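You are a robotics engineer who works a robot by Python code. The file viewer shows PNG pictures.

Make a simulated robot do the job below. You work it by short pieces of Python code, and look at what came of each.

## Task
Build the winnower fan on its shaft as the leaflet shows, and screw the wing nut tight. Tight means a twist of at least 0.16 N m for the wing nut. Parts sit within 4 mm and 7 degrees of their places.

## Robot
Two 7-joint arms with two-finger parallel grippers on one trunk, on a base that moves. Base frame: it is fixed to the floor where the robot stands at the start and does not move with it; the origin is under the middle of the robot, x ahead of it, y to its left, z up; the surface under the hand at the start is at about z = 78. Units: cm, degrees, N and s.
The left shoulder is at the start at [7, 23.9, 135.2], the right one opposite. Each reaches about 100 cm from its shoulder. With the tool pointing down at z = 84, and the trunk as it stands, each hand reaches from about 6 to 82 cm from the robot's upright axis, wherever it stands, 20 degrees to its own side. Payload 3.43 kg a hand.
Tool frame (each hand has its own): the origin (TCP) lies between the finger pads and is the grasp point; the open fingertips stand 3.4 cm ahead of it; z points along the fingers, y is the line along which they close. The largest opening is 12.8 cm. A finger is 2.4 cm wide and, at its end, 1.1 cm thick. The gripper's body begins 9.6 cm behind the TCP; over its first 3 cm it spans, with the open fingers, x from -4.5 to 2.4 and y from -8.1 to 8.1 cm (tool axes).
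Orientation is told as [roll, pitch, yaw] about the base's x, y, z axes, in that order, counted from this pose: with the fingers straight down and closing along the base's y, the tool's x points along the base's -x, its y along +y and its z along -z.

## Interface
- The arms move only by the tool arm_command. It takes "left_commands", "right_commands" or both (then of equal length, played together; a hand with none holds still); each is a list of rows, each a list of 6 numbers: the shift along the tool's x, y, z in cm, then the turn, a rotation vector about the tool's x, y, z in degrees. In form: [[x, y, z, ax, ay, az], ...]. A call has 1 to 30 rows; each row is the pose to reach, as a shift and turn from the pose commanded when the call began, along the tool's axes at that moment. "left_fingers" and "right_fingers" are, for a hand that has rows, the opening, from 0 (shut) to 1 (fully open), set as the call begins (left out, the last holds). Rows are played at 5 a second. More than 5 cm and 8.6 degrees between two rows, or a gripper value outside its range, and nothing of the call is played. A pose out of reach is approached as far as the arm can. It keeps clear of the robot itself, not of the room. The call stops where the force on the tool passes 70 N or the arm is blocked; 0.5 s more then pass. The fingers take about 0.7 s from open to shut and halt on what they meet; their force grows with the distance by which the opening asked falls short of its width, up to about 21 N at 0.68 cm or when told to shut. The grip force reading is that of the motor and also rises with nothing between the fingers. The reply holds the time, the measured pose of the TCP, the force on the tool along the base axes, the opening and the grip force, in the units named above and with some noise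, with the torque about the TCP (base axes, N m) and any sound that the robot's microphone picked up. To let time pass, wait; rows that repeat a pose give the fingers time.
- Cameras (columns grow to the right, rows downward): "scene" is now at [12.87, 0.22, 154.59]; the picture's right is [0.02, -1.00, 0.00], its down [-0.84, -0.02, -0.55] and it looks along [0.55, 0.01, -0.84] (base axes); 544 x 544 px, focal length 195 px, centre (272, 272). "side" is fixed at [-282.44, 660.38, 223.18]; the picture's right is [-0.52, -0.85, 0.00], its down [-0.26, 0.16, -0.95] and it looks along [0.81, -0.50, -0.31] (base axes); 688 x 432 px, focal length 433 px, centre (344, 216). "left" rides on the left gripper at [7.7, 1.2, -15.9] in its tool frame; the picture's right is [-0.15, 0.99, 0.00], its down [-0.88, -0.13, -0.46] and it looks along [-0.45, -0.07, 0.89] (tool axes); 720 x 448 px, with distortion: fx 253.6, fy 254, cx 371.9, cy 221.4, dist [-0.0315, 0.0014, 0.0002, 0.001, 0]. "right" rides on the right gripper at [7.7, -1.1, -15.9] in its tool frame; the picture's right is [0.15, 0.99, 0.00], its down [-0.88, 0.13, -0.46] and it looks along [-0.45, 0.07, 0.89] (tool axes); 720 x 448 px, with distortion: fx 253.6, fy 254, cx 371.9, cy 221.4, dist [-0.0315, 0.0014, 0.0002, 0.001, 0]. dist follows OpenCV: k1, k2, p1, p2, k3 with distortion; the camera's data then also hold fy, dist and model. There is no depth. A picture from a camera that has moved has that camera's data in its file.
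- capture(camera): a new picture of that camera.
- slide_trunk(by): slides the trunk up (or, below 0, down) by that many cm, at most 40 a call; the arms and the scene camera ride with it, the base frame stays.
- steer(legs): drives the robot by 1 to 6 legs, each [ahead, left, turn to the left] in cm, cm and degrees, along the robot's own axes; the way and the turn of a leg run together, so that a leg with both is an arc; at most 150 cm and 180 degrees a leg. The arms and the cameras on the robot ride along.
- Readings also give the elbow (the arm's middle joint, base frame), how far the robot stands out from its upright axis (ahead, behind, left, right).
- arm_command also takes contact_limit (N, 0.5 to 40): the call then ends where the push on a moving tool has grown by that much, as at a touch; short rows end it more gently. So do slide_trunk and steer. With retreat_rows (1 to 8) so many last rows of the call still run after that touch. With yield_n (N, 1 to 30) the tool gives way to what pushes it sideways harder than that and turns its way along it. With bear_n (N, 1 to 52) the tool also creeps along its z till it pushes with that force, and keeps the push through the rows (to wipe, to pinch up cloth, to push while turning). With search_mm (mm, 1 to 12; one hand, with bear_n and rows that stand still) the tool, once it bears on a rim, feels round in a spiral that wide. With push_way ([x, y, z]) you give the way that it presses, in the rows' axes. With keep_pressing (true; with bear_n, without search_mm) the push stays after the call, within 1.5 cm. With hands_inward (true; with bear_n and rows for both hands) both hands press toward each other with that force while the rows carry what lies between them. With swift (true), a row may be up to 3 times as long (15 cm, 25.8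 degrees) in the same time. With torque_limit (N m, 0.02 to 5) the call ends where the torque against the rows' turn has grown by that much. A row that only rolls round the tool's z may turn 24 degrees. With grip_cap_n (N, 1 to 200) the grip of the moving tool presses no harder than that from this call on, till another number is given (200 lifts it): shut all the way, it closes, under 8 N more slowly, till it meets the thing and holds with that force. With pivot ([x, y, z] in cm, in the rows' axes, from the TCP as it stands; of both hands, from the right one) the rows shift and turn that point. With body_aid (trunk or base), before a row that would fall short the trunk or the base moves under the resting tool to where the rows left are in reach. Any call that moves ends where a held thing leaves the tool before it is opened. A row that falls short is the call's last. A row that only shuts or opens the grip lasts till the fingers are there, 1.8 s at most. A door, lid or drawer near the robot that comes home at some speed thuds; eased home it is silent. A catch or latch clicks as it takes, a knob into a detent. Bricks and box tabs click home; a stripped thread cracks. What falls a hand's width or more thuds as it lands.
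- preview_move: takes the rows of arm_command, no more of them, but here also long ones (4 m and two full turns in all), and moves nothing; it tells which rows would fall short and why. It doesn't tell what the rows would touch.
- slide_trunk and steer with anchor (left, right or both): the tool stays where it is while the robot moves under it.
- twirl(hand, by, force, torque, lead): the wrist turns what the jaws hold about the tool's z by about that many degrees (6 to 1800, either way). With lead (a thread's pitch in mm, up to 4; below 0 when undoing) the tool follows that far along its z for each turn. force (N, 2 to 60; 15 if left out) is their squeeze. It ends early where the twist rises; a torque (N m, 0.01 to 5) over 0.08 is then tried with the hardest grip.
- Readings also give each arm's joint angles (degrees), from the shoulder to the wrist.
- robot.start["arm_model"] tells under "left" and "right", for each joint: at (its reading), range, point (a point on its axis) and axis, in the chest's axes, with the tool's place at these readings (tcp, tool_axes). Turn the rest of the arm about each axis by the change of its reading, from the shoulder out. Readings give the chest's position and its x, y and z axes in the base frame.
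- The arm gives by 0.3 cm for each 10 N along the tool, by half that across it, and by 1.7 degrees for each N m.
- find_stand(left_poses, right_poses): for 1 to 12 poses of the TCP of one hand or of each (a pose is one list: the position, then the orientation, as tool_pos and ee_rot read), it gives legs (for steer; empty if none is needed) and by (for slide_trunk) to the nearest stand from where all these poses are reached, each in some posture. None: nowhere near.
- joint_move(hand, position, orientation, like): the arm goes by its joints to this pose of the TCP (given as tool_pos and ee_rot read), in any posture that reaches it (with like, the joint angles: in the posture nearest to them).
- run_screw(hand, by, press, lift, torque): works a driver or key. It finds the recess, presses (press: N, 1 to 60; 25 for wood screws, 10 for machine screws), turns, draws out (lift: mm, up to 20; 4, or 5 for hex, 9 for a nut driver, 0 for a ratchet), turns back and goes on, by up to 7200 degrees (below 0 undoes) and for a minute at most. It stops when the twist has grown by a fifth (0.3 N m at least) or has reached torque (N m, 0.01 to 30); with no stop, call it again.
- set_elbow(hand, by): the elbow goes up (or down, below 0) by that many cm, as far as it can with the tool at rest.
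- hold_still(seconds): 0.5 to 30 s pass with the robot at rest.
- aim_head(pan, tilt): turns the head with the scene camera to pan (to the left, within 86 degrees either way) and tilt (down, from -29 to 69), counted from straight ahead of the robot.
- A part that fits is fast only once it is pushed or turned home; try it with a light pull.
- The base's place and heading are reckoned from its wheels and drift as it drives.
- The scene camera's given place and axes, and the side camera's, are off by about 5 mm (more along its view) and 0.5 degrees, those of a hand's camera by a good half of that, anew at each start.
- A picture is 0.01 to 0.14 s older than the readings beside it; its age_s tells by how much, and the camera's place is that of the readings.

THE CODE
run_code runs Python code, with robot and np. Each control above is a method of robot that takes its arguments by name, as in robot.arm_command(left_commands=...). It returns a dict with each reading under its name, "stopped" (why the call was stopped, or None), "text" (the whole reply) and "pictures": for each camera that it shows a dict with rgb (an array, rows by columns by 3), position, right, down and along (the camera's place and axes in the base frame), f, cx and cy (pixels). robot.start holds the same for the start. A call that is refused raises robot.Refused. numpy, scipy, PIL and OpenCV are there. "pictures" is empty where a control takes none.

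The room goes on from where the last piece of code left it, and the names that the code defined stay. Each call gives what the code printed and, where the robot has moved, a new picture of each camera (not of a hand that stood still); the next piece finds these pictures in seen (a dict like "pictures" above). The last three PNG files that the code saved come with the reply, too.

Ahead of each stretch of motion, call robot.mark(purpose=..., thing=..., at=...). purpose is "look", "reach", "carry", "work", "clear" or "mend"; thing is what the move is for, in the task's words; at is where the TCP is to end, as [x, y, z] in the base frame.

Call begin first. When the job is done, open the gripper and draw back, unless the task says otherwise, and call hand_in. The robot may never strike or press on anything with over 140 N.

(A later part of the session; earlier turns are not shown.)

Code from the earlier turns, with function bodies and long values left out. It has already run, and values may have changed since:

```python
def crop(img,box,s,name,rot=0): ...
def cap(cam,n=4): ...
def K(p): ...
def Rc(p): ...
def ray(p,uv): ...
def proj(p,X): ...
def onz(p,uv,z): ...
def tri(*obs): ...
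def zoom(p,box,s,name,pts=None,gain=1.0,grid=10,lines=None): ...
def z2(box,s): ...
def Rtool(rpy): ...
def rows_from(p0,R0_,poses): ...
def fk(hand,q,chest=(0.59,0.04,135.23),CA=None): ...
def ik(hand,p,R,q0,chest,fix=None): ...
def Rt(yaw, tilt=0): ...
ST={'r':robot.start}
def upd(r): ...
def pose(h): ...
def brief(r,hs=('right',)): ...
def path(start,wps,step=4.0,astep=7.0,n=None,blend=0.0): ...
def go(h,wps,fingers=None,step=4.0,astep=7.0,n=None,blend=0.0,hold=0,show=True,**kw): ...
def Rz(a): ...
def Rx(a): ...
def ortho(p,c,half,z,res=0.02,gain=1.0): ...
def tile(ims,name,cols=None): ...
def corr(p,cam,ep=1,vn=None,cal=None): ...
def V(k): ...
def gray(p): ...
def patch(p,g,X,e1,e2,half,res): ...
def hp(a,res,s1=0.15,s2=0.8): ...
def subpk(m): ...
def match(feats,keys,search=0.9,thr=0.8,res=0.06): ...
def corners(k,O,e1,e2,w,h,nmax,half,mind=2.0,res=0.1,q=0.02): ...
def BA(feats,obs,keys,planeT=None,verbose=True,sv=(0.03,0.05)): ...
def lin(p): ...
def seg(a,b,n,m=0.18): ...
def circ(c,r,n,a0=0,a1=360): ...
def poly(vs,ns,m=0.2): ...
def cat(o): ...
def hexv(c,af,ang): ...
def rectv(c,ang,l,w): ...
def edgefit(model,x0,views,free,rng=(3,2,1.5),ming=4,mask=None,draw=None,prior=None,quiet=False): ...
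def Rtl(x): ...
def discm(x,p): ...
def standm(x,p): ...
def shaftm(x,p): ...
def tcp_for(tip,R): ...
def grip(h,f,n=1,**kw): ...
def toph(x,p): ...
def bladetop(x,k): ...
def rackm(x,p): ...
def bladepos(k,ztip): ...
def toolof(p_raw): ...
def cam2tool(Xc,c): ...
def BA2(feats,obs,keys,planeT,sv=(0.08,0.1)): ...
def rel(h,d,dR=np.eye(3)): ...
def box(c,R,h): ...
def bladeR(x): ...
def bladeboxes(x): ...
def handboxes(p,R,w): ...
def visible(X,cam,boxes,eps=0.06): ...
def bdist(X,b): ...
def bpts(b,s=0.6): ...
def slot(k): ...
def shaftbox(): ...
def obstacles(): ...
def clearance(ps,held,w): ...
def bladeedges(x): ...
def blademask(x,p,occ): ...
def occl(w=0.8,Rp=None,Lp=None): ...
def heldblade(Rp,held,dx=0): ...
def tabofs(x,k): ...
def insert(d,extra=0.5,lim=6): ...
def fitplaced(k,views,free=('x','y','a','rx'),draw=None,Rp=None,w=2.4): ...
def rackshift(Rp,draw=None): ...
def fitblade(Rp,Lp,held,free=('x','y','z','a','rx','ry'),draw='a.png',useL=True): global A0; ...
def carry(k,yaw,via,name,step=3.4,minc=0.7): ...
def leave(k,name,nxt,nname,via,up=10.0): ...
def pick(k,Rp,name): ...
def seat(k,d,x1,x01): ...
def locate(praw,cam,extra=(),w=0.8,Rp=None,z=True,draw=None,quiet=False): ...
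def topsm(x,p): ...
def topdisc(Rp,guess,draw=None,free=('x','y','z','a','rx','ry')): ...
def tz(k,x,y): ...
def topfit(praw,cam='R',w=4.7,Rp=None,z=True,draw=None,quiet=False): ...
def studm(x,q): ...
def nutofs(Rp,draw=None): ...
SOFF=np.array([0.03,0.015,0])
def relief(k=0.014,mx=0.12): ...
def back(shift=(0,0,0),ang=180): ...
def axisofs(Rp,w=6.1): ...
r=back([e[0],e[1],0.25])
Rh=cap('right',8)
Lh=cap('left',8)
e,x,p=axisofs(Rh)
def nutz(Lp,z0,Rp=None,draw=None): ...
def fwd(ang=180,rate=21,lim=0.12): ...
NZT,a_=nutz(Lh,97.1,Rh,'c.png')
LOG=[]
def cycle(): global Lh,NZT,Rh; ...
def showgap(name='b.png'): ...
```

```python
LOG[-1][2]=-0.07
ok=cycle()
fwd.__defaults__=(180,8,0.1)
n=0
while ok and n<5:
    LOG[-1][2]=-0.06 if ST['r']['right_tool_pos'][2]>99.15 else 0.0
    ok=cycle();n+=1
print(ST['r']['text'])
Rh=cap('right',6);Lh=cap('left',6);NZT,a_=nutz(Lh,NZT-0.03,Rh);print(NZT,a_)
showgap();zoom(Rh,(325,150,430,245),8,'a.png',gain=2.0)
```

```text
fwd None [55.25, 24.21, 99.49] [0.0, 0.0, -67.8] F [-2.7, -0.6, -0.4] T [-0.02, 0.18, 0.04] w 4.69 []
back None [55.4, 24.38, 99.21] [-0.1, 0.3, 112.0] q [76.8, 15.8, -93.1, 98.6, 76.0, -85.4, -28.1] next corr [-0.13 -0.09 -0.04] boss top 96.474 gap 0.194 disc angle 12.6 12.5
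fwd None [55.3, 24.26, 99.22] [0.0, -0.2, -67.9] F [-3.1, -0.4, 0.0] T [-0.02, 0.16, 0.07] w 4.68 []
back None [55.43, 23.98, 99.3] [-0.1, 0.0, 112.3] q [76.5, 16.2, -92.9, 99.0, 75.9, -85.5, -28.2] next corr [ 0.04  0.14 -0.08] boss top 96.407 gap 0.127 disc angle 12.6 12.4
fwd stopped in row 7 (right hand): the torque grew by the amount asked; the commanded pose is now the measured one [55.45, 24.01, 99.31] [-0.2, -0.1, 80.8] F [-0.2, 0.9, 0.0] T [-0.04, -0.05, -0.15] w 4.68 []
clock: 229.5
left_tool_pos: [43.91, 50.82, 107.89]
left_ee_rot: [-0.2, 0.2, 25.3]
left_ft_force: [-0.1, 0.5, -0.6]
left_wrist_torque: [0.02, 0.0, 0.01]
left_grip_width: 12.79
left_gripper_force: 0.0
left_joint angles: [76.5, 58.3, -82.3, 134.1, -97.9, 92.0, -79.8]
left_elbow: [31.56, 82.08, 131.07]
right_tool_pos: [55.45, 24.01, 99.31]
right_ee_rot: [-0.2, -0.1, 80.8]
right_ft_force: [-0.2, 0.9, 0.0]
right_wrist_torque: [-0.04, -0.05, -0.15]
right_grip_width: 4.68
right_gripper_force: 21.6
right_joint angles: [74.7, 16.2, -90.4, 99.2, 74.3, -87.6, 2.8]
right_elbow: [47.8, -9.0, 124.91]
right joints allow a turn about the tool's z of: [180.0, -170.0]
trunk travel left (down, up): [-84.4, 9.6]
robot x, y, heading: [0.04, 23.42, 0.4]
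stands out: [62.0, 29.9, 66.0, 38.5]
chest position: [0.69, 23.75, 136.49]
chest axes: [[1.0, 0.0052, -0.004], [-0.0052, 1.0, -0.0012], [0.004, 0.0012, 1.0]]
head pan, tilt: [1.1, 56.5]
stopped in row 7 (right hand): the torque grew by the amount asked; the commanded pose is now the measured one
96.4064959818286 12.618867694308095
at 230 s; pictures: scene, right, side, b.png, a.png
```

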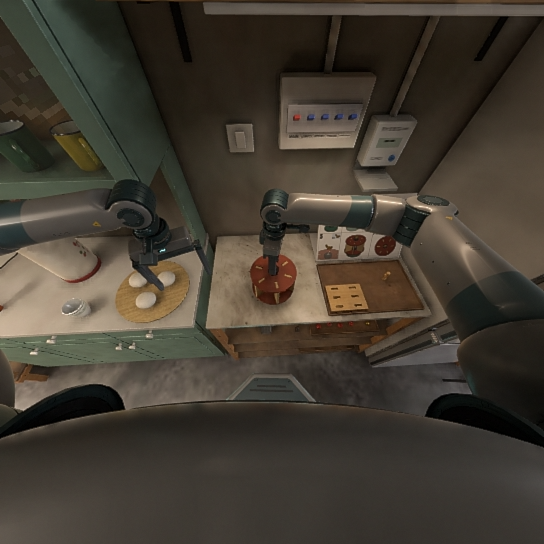

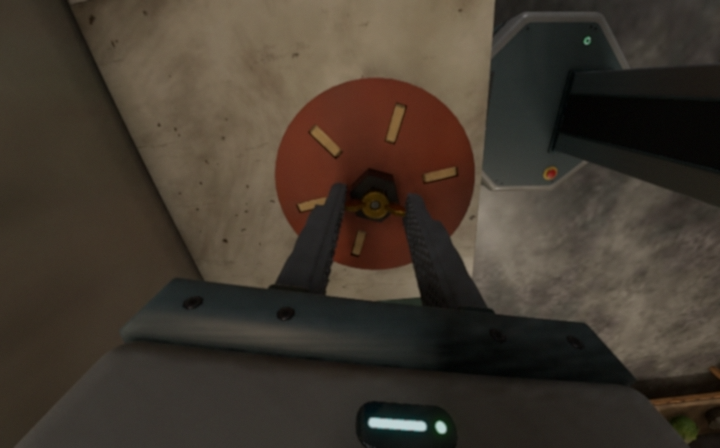

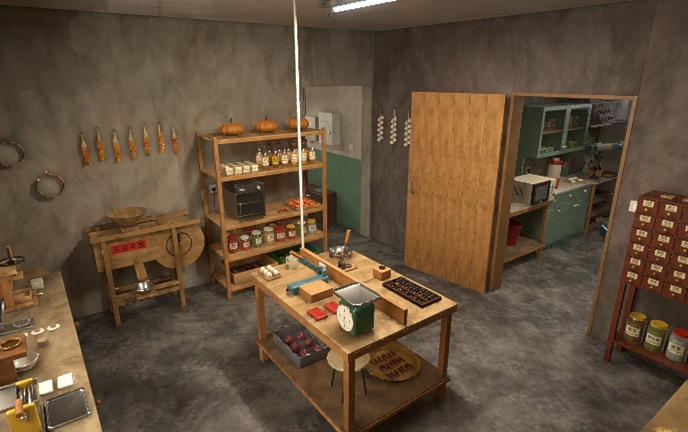

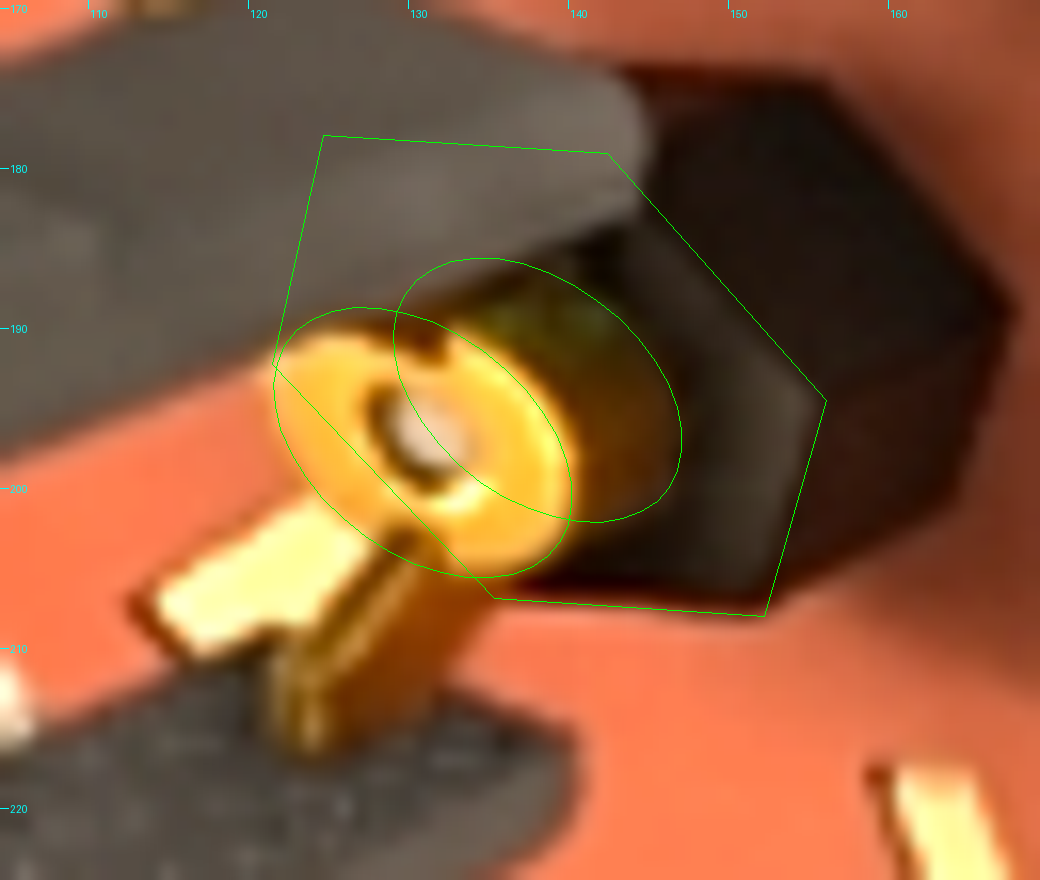

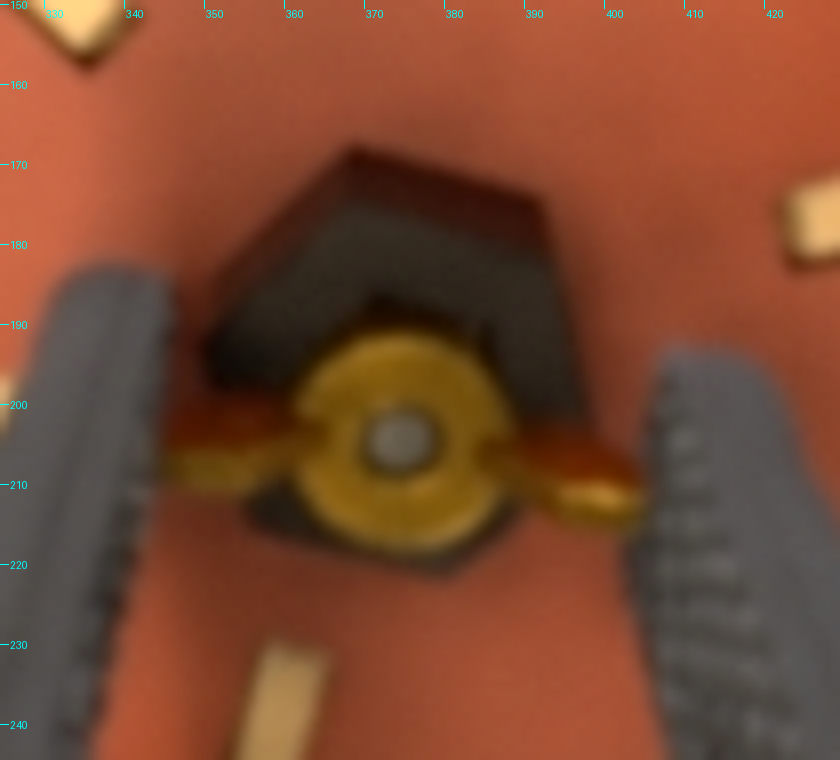

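```python
robot.mark(purpose='work',thing='wing nut',at=[55.45,24.0,99.3])
def nudge(a):
    r=upd(robot.arm_command(right_commands=[[0,0,0,0,0,a/2],[0,0,0,0,0,a],[0,0,0,0,0,a]]))
    print(a,r['stopped'],'yaw',r['right_ee_rot'][2],'F',r['right_ft_force'],'T',r['right_wrist_torque'],'w',r['right_grip_width'],[l for l in r['text'].split('\n') if 'sound' in l or 'hear' in l or 'crack' in l]);return r['right_wrist_torque'][2]
for i in range(4):
    T=nudge(2.5)
    if T>0.24: break
Rh=cap('right',6);Lh=cap('left',6);NZT,a_=nutz(Lh,NZT,Rh);print(NZT,a_)
zoom(Rh,(325,150,430,245),8,'a.png',gain=2.0)
```

```text
2.5 None yaw 78.6 F [0.1, 2.1, -1.4] T [0.04, -0.04, 0.05] w 4.68 []
2.5 None yaw 76.2 F [-1.4, 2.5, 0.4] T [0.04, -0.05, 0.03] w 4.68 []
2.5 None yaw 74.0 F [-3.6, 3.3, 1.0] T [0.04, -0.03, 0.05] w 4.68 []
2.5 None yaw 71.4 F [-1.0, 1.7, -1.3] T [0.11, -0.04, 0.05] w 4.68 []
96.37988249767787 12.631942909330311
at 232 s; pictures: scene, right, side, a.png
```

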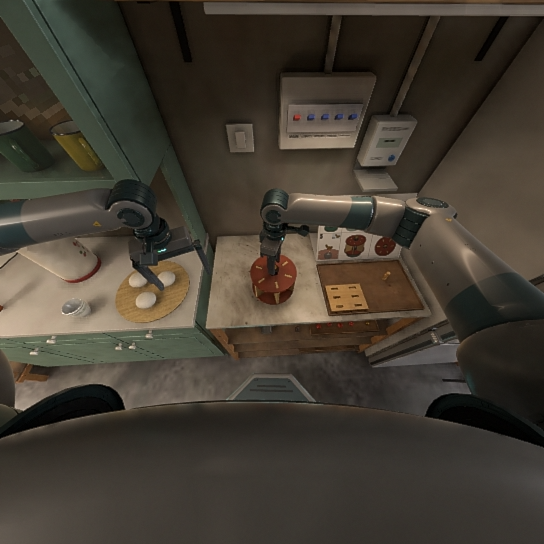

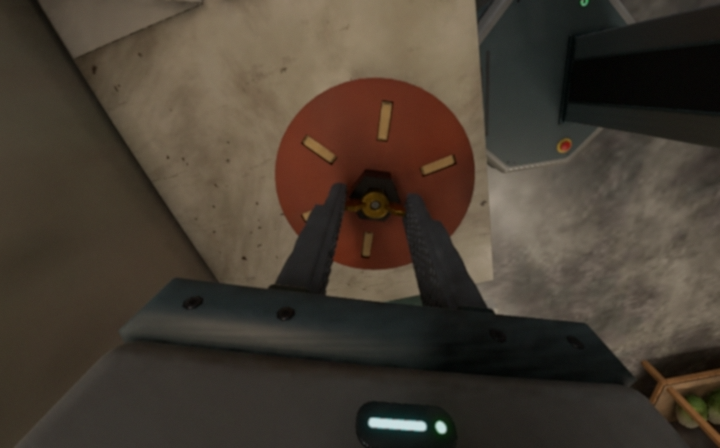

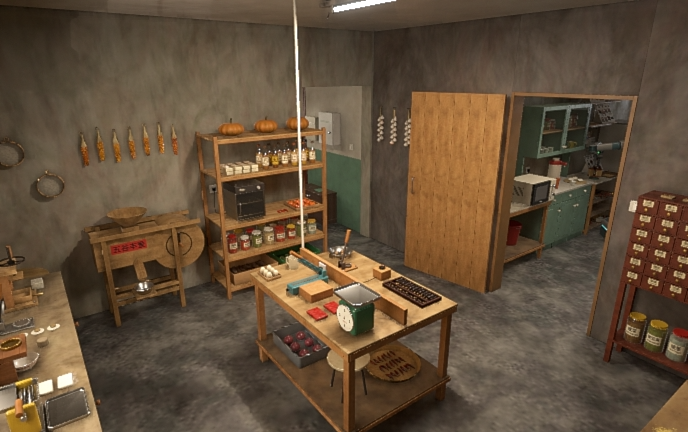

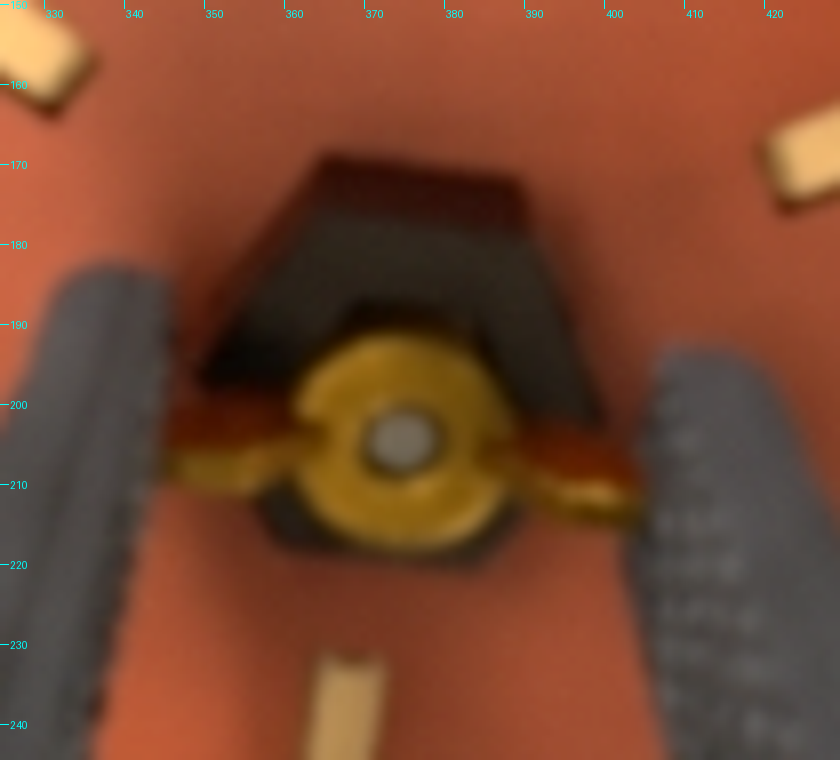

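```python
rows=[[0,0,0,0,0,float(a)] for a in np.arange(1,31)*4.0]
r=upd(robot.arm_command(right_commands=rows,torque_limit=0.2));brief(r)
Rh=cap('right',6);Lh=cap('left',6);NZT,a_=nutz(Lh,NZT,Rh);print(NZT,a_)
zoom(Rh,(325,150,430,245),8,'a.png',gain=2.0)
```

```text
t=234.2 stopped=stopped in row 7 (right hand): the torque grew by the amount asked; the commanded pose is now the measured one
 right pos [55.41, 24.03, 99.29] rot [-0.1, -0.1, 50.3] F [-1.3, 0.7, -0.3] T [-0.02, -0.05, -0.01] w 4.65 gf 20.6
   q [72.6, 16.2, -87.6, 99.1, 72.8, -90.1, 32.6] elbow [47.56, -9.29, 124.15]
96.45321546210766 12.618328807833283
at 234 s; pictures: scene, right, side, a.png
```

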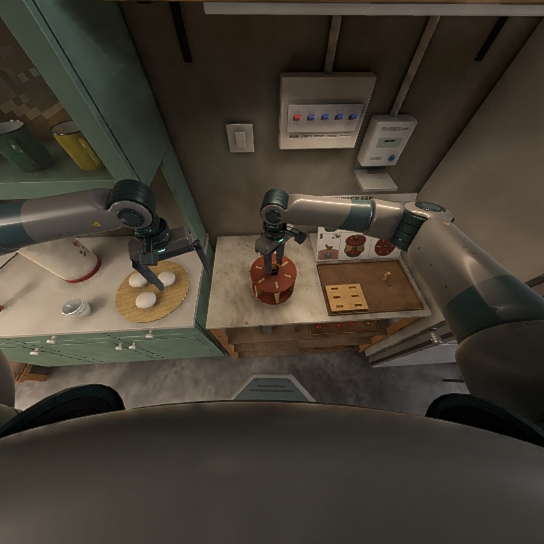

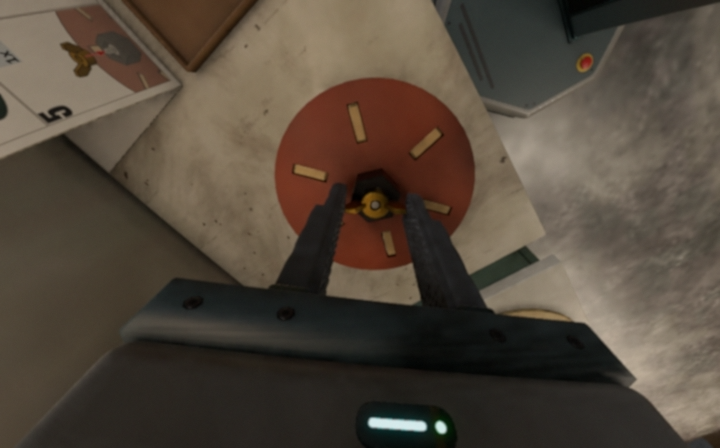

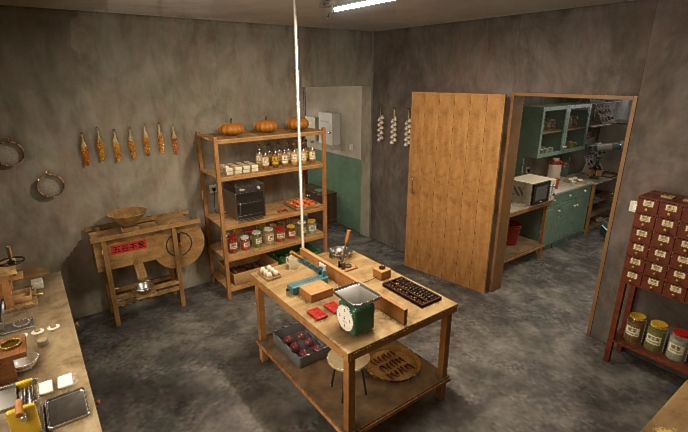

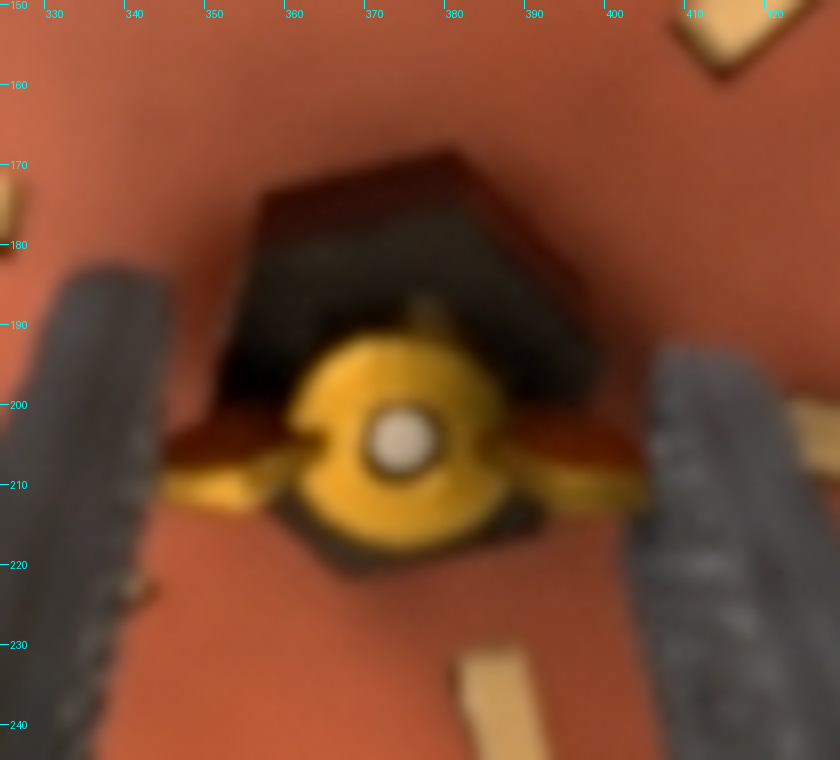

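```python
def wingang(Rp,guess,draw=None):
    x,p=topfit(Rp,Rp=Rp,quiet=True);c=np.array([x['x'],x['y'],x['z']+2.21+2.15])+SOFF
    def m(y,q):
        o=[]
        for s in(1,-1):
            for t in(0.2,-0.2): o.append(seg([s*1.6,t,0],[s*2.15,t,0],4,0.05))
        X,T=cat(o);Z=Rz(y['a']);return X@Z.T+c+Z@[0,y['o'],0],T@Z.T
    y=edgefit(m,dict(a=guess,o=0.),[p],['a','o'],rng=(2,1.5),draw=draw,quiet=True);return round(y['a'],1),round(x['a'],1)
print('before',wingang(Rh,144.5,'b.png'))
rows=[[0,0,0,0,0,float(a)] for a in np.arange(1,13)*2.0]
r=upd(robot.arm_command(right_commands=rows,torque_limit=0.3));brief(r)
print([l for l in r['text'].split('\n') if 'sound' in l or 'hear' in l or 'crack' in l])
Rh=cap('right',8);Lh=cap('left',6);NZT,a_=nutz(Lh,96.4,Rh);print(NZT,a_)
print('after',wingang(Rh,r['right_ee_rot'][2]+96,'c.png'))
zoom(Rh,(325,150,430,245),8,'a.png',gain=2.0)
```

```text
before (np.float64(148.3), np.float64(13.2))
t=237.3 stopped=None
 right pos [55.2, 24.26, 99.34] rot [0.0, -0.1, 26.1] F [0.3, 2.4, 1.8] T [0.08, -0.01, -0.18] w 4.26 gf 16.5
   q [70.5, 16.1, -84.7, 99.2, 71.3, -92.4, 56.0] elbow [47.04, -8.83, 122.68]
[]
96.32275752395425 12.55379066897191
after (np.float64(122.1), np.float64(12.4))
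at 237 s; pictures: scene, right, side, b.png, c.png, a.png
```

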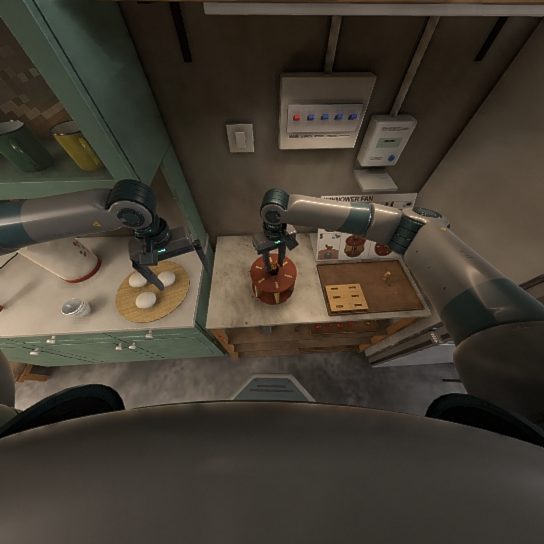

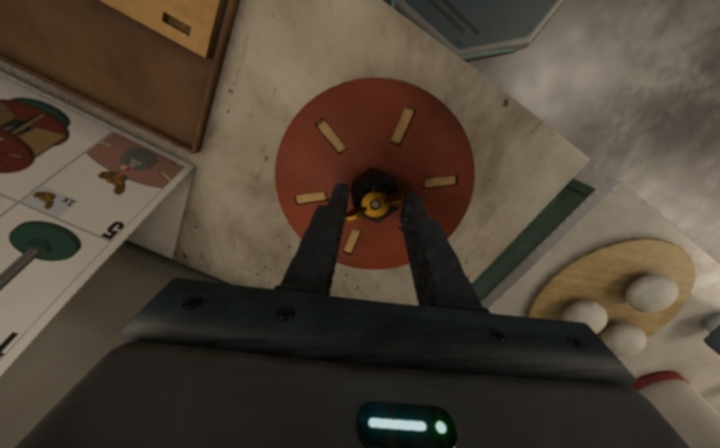

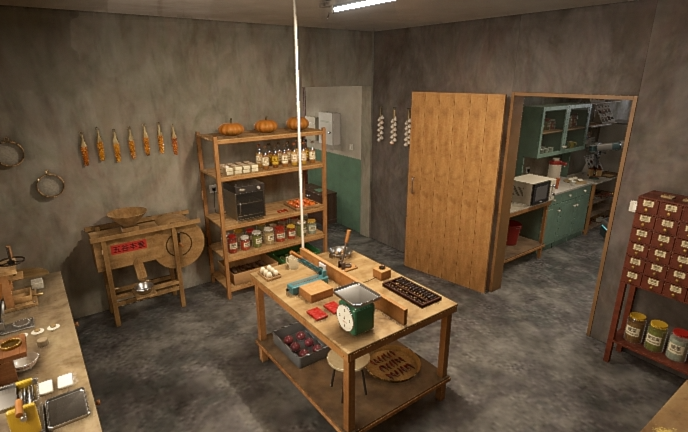

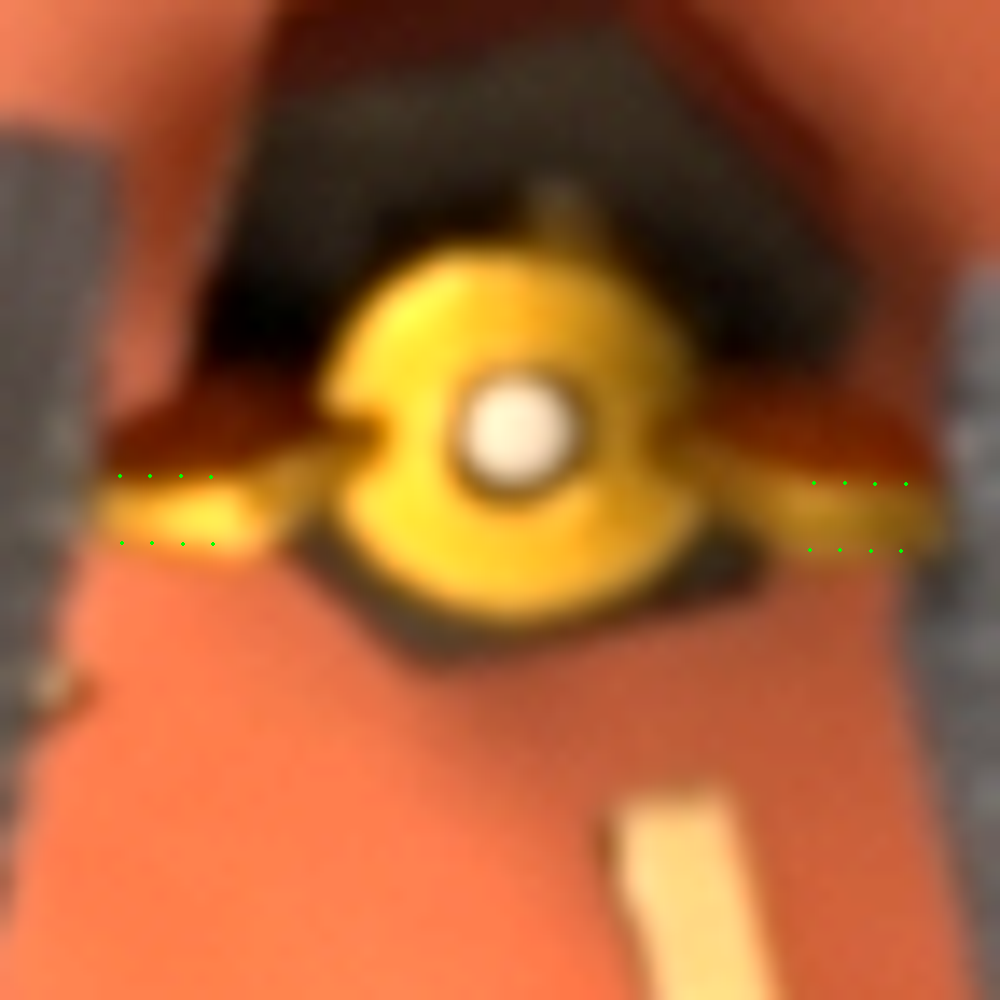

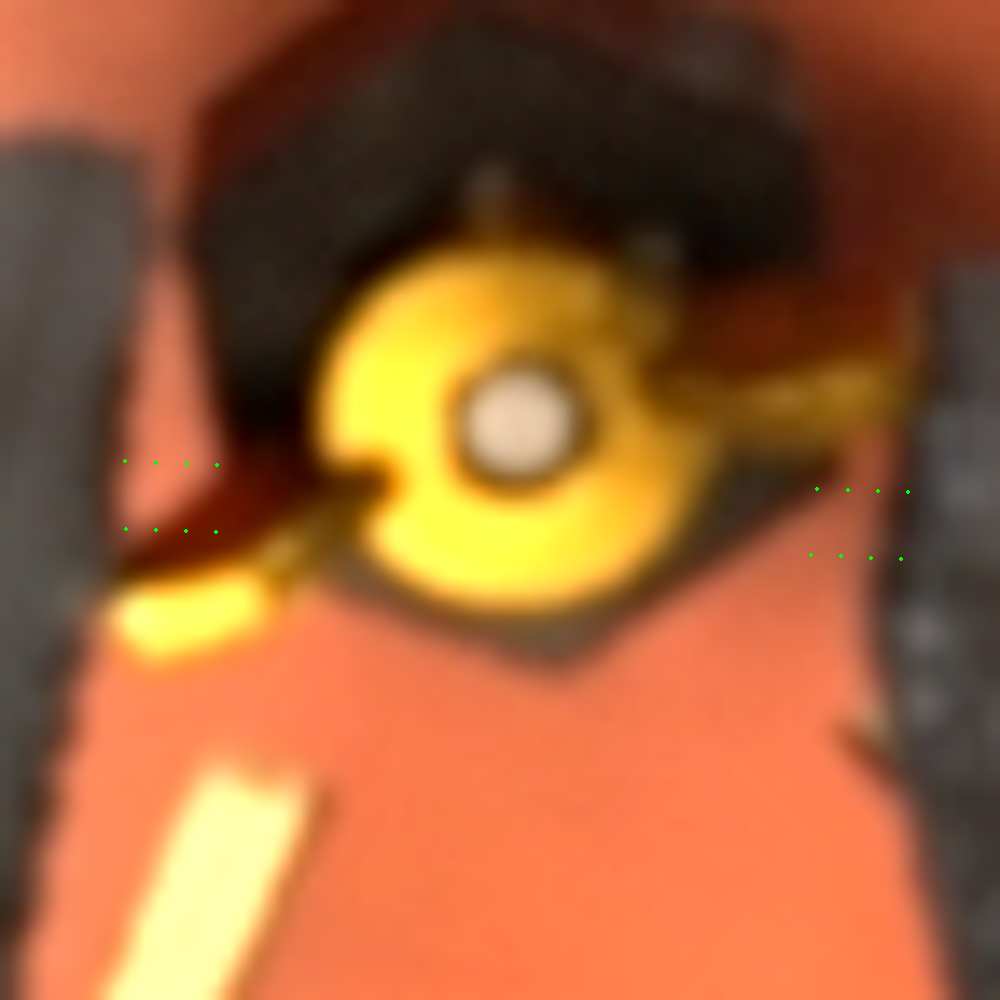

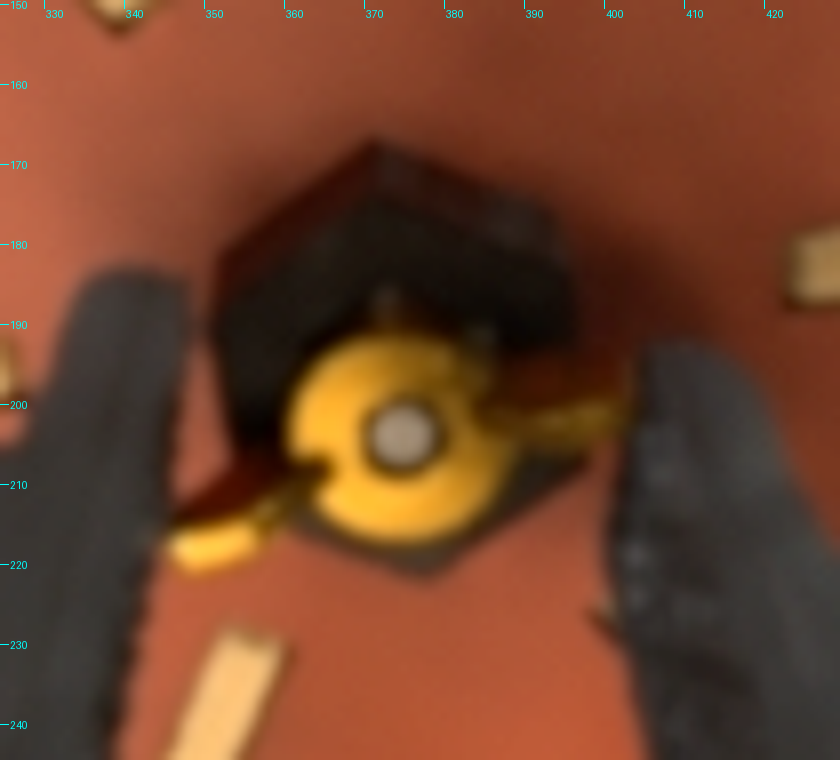

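```python
robot.mark(purpose='mend',thing='wing nut',at=[55.3,24.25,99.05])
r=grip('right',0.48)
Rh=cap('right',8);Lh=cap('left',6)
print('wings',wingang(Rh,143,'c.png'),axisofs(Rh)[0])
zoom(Rh,(325,150,430,245),8,'a.png',gain=2.0)
```

```text
t=238.1 stopped=None
 right pos [55.19, 24.21, 99.31] rot [0.1, 0.0, 26.5] F [0.2, 0.8, 0.1] T [0.0, 0.02, 0.01] w 6.17 gf 0.0
   q [70.5, 16.1, -84.7, 99.2, 71.3, -92.5, 55.6] elbow [46.79, -8.91, 122.78]
wings (np.float64(144.6), np.float64(12.9)) [ 0.11  0.16 -0.73]
at 238 s; pictures: scene, right, side, c.png, a.png
```

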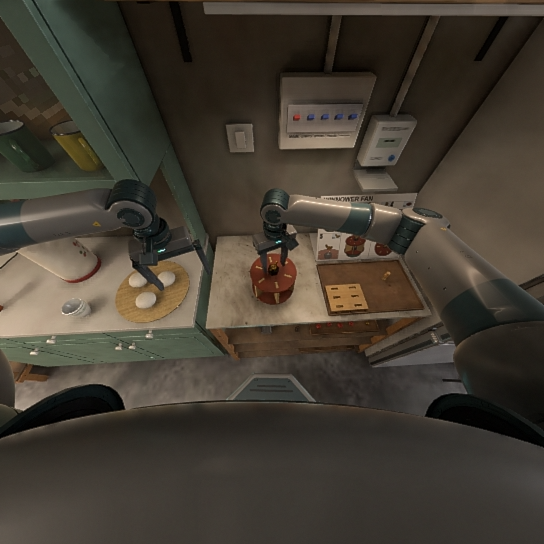

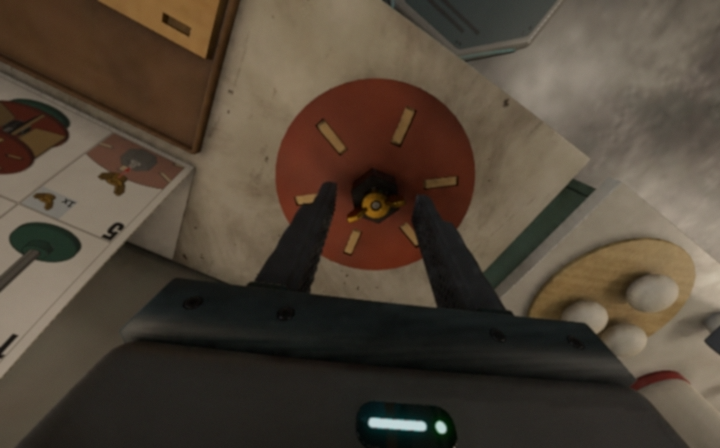

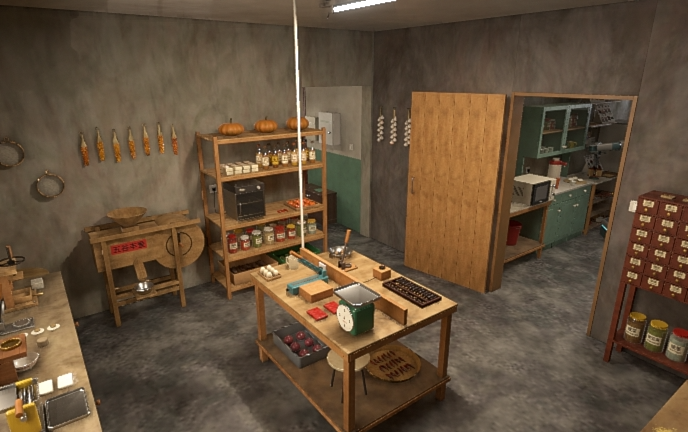

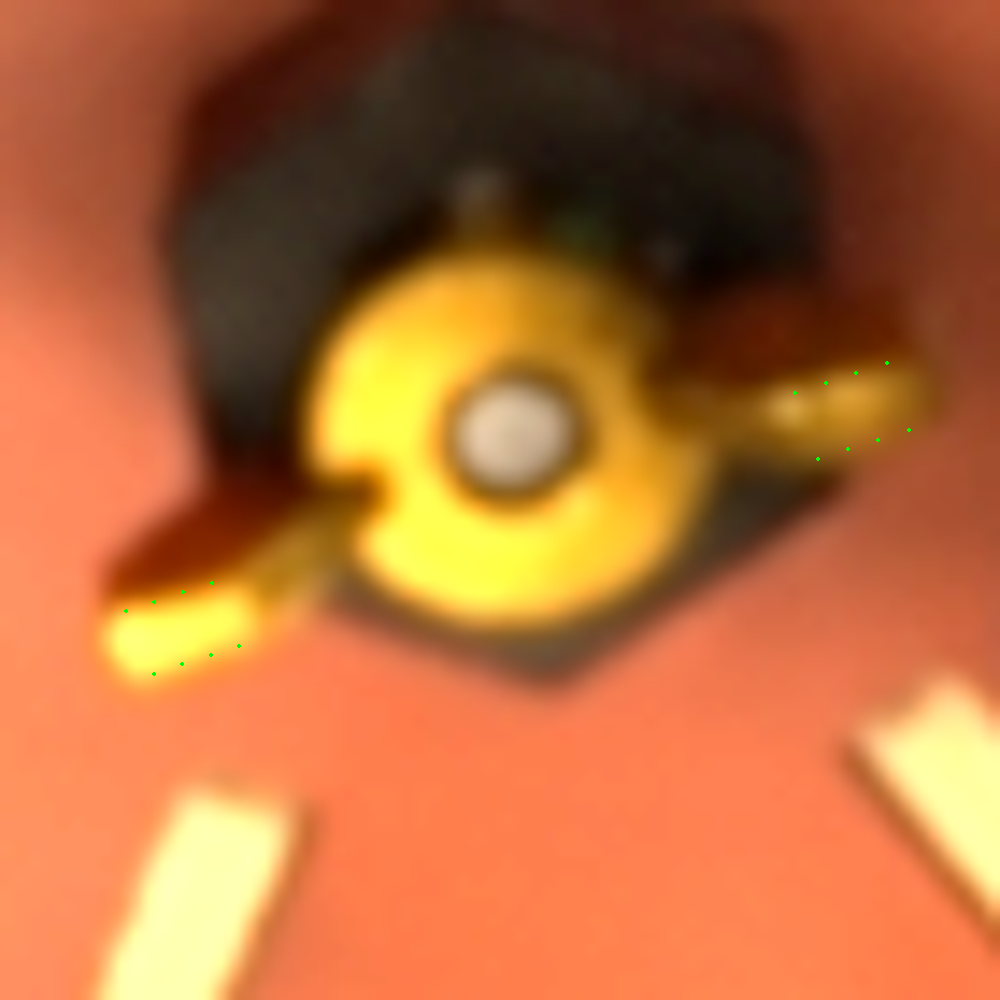

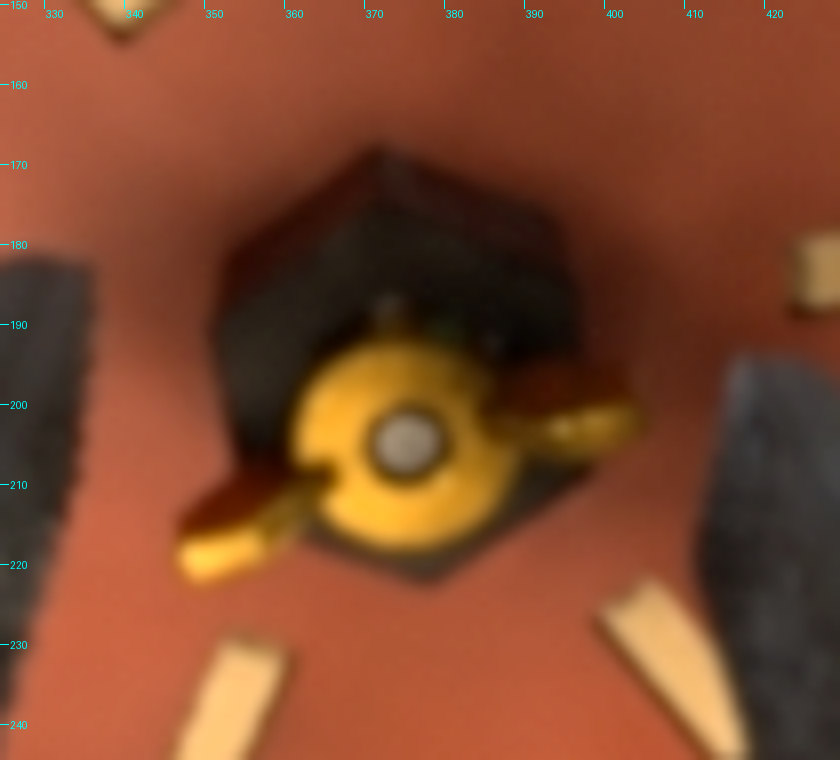

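```python
p0,R0_=pose('right');sh=[float(v) for v in R0_.T@np.array([0.07,0.11,-0.28])]
r=upd(robot.arm_command(right_commands=[sh+[0,0,-float(a)] for a in (8,26,48,68,84,92)]));brief(r)
Rh=cap('right',8);Lh=cap('left',6)
print('wings',wingang(Rh,144.6),axisofs(Rh)[0])
zoom(Rh,(325,150,430,245),8,'a.png',gain=2.0);zoom(Lh,(100,155,180,235),11,'b.png',gain=1.8)
```

```text
t=239.8 stopped=None
 right pos [55.38, 24.34, 98.83] rot [0.0, 0.2, 118.3] F [0.5, 0.4, -0.4] T [-0.02, -0.04, -0.03] w 6.17 gf 0.2
   q [76.1, 15.9, -93.0, 98.6, 75.5, -85.4, -34.4] elbow [47.92, -8.63, 126.29]
wings (np.float64(144.8), np.float64(12.6)) [ 0.01  0.   -0.33]
at 240 s; pictures: scene, right, side, a.png, b.png
```

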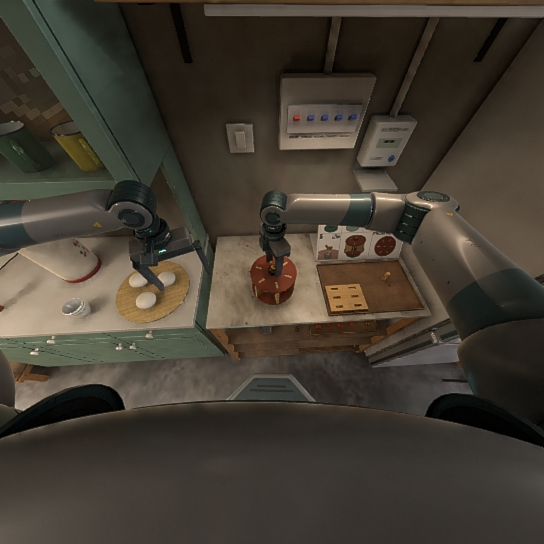

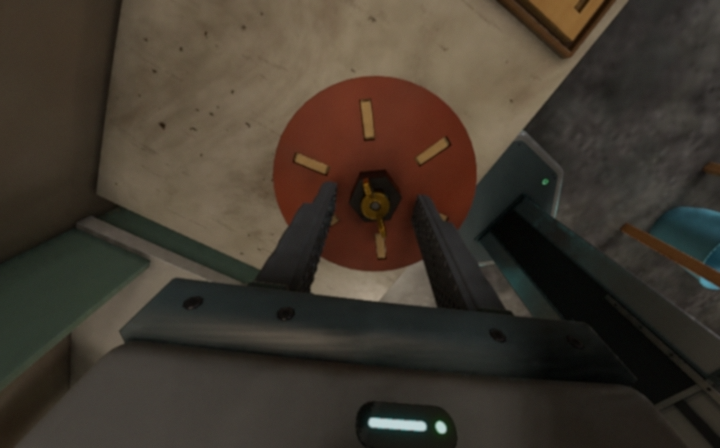

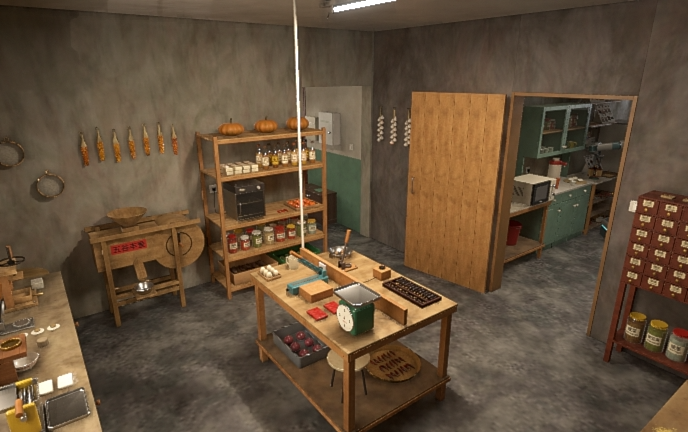

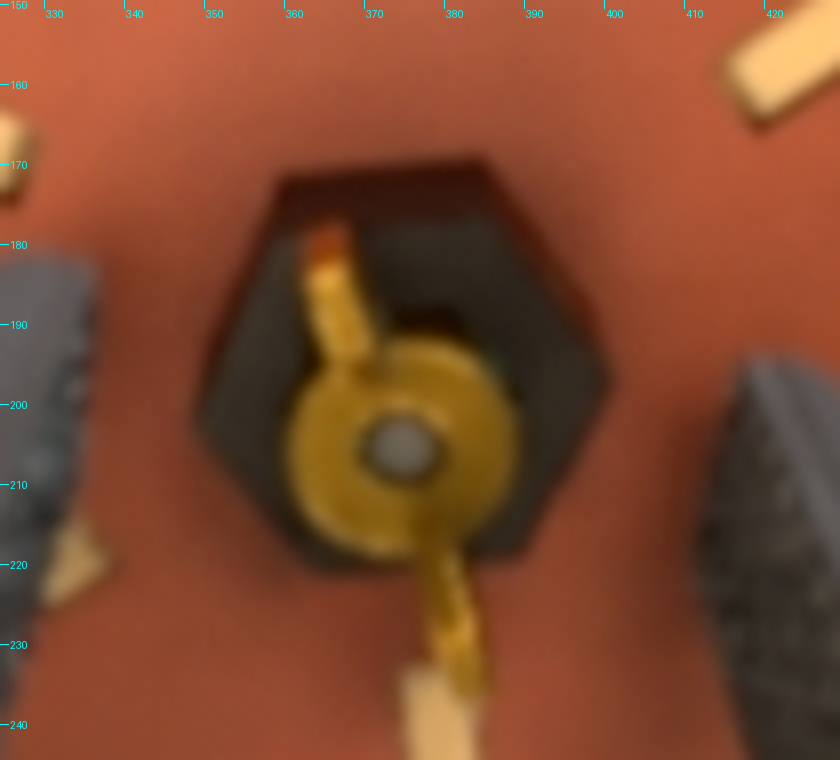

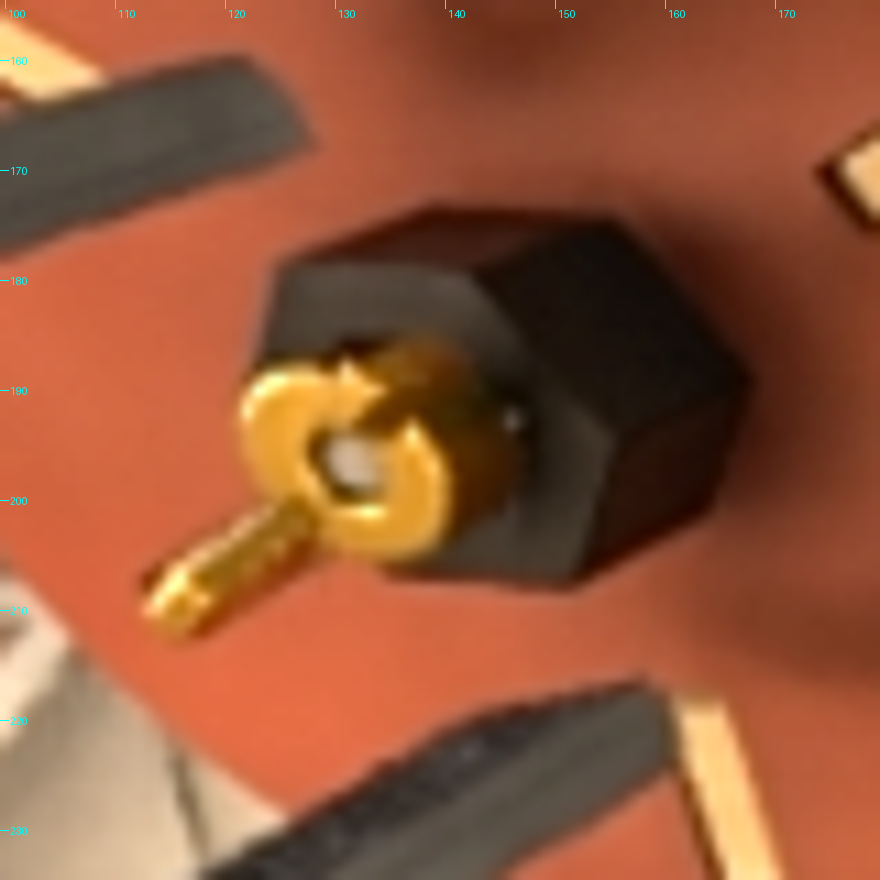

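```python
import inspect
print(pose('right'))
```

```text
(array([55.38, 24.34, 98.83]), array([[ 0.47, -0.88,  0.  ],
       [-0.88, -0.47, -0.  ],
       [ 0.  ,  0.  , -1.  ]]))
at 240 s; pictures: none, as the robot has not moved
```

```python
robot.mark(purpose='work',thing='wing nut',at=[55.35,24.3,98.9])
r=grip('right',0.0)
print(r['text'])
Rp=cap('right');Lp=cap('left')
zoom(Rp,(325,150,430,245),8,'r.png',gain=1.3)
zoom(Lp,(60,90,290,260),4,'l.png',gain=1.2)
```

```text
t=240.5 stopped=None
 right pos [55.4, 24.3, 98.85] rot [0.0, -0.3, 118.5] F [0.3, 1.0, 0.7] T [0.0, 0.01, 0.1] w 1.98 gf 21.0
   q [76.0, 16.2, -92.8, 98.6, 75.6, -85.1, -34.8] elbow [48.01, -8.94, 126.16]
clock: 240.5
left_tool_pos: [43.97, 50.78, 107.89]
left_ee_rot: [-0.2, 0.2, 25.3]
left_ft_force: [-0.2, 1.1, -0.5]
left_mean force: [0.12, -0.16, -0.1]
left_wrist_torque: [-0.01, 0.03, 0.02]
left_grip_width: 12.79
left_gripper_force: 0.1
left_joint angles: [76.4, 58.3, -82.4, 134.1, -98.1, 91.9, -79.8]
left_elbow: [31.52, 82.43, 131.12]
right_tool_pos: [55.4, 24.3, 98.85]
right_ee_rot: [0.0, -0.3, 118.5]
right_ft_force: [0.3, 1.0, 0.7]
right_mean force: [0.08, 0.32, 0.01]
right_wrist_torque: [0.0, 0.01, 0.1]
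right_grip_width: 1.98
right_gripper_force: 21.0
right_joint angles: [76.0, 16.2, -92.8, 98.6, 75.6, -85.1, -34.8]
right_elbow: [48.01, -8.94, 126.16]
right joints allow a turn about the tool's z of: [220.0, -140.0]
trunk travel left (down, up): [-84.4, 9.6]
robot x, y, heading: [0.04, 23.42, 0.4]
stands out: [62.1, 29.9, 66.0, 38.7]
chest position: [0.74, 23.66, 136.58]
chest axes: [[1.0, 0.0053, -0.004], [-0.0053, 1.0, -0.0012], [0.004, 0.0013, 1.0]]
head pan, tilt: [1.1, 56.5]
at 241 s; pictures: scene, right, side, r.png, l.png
```

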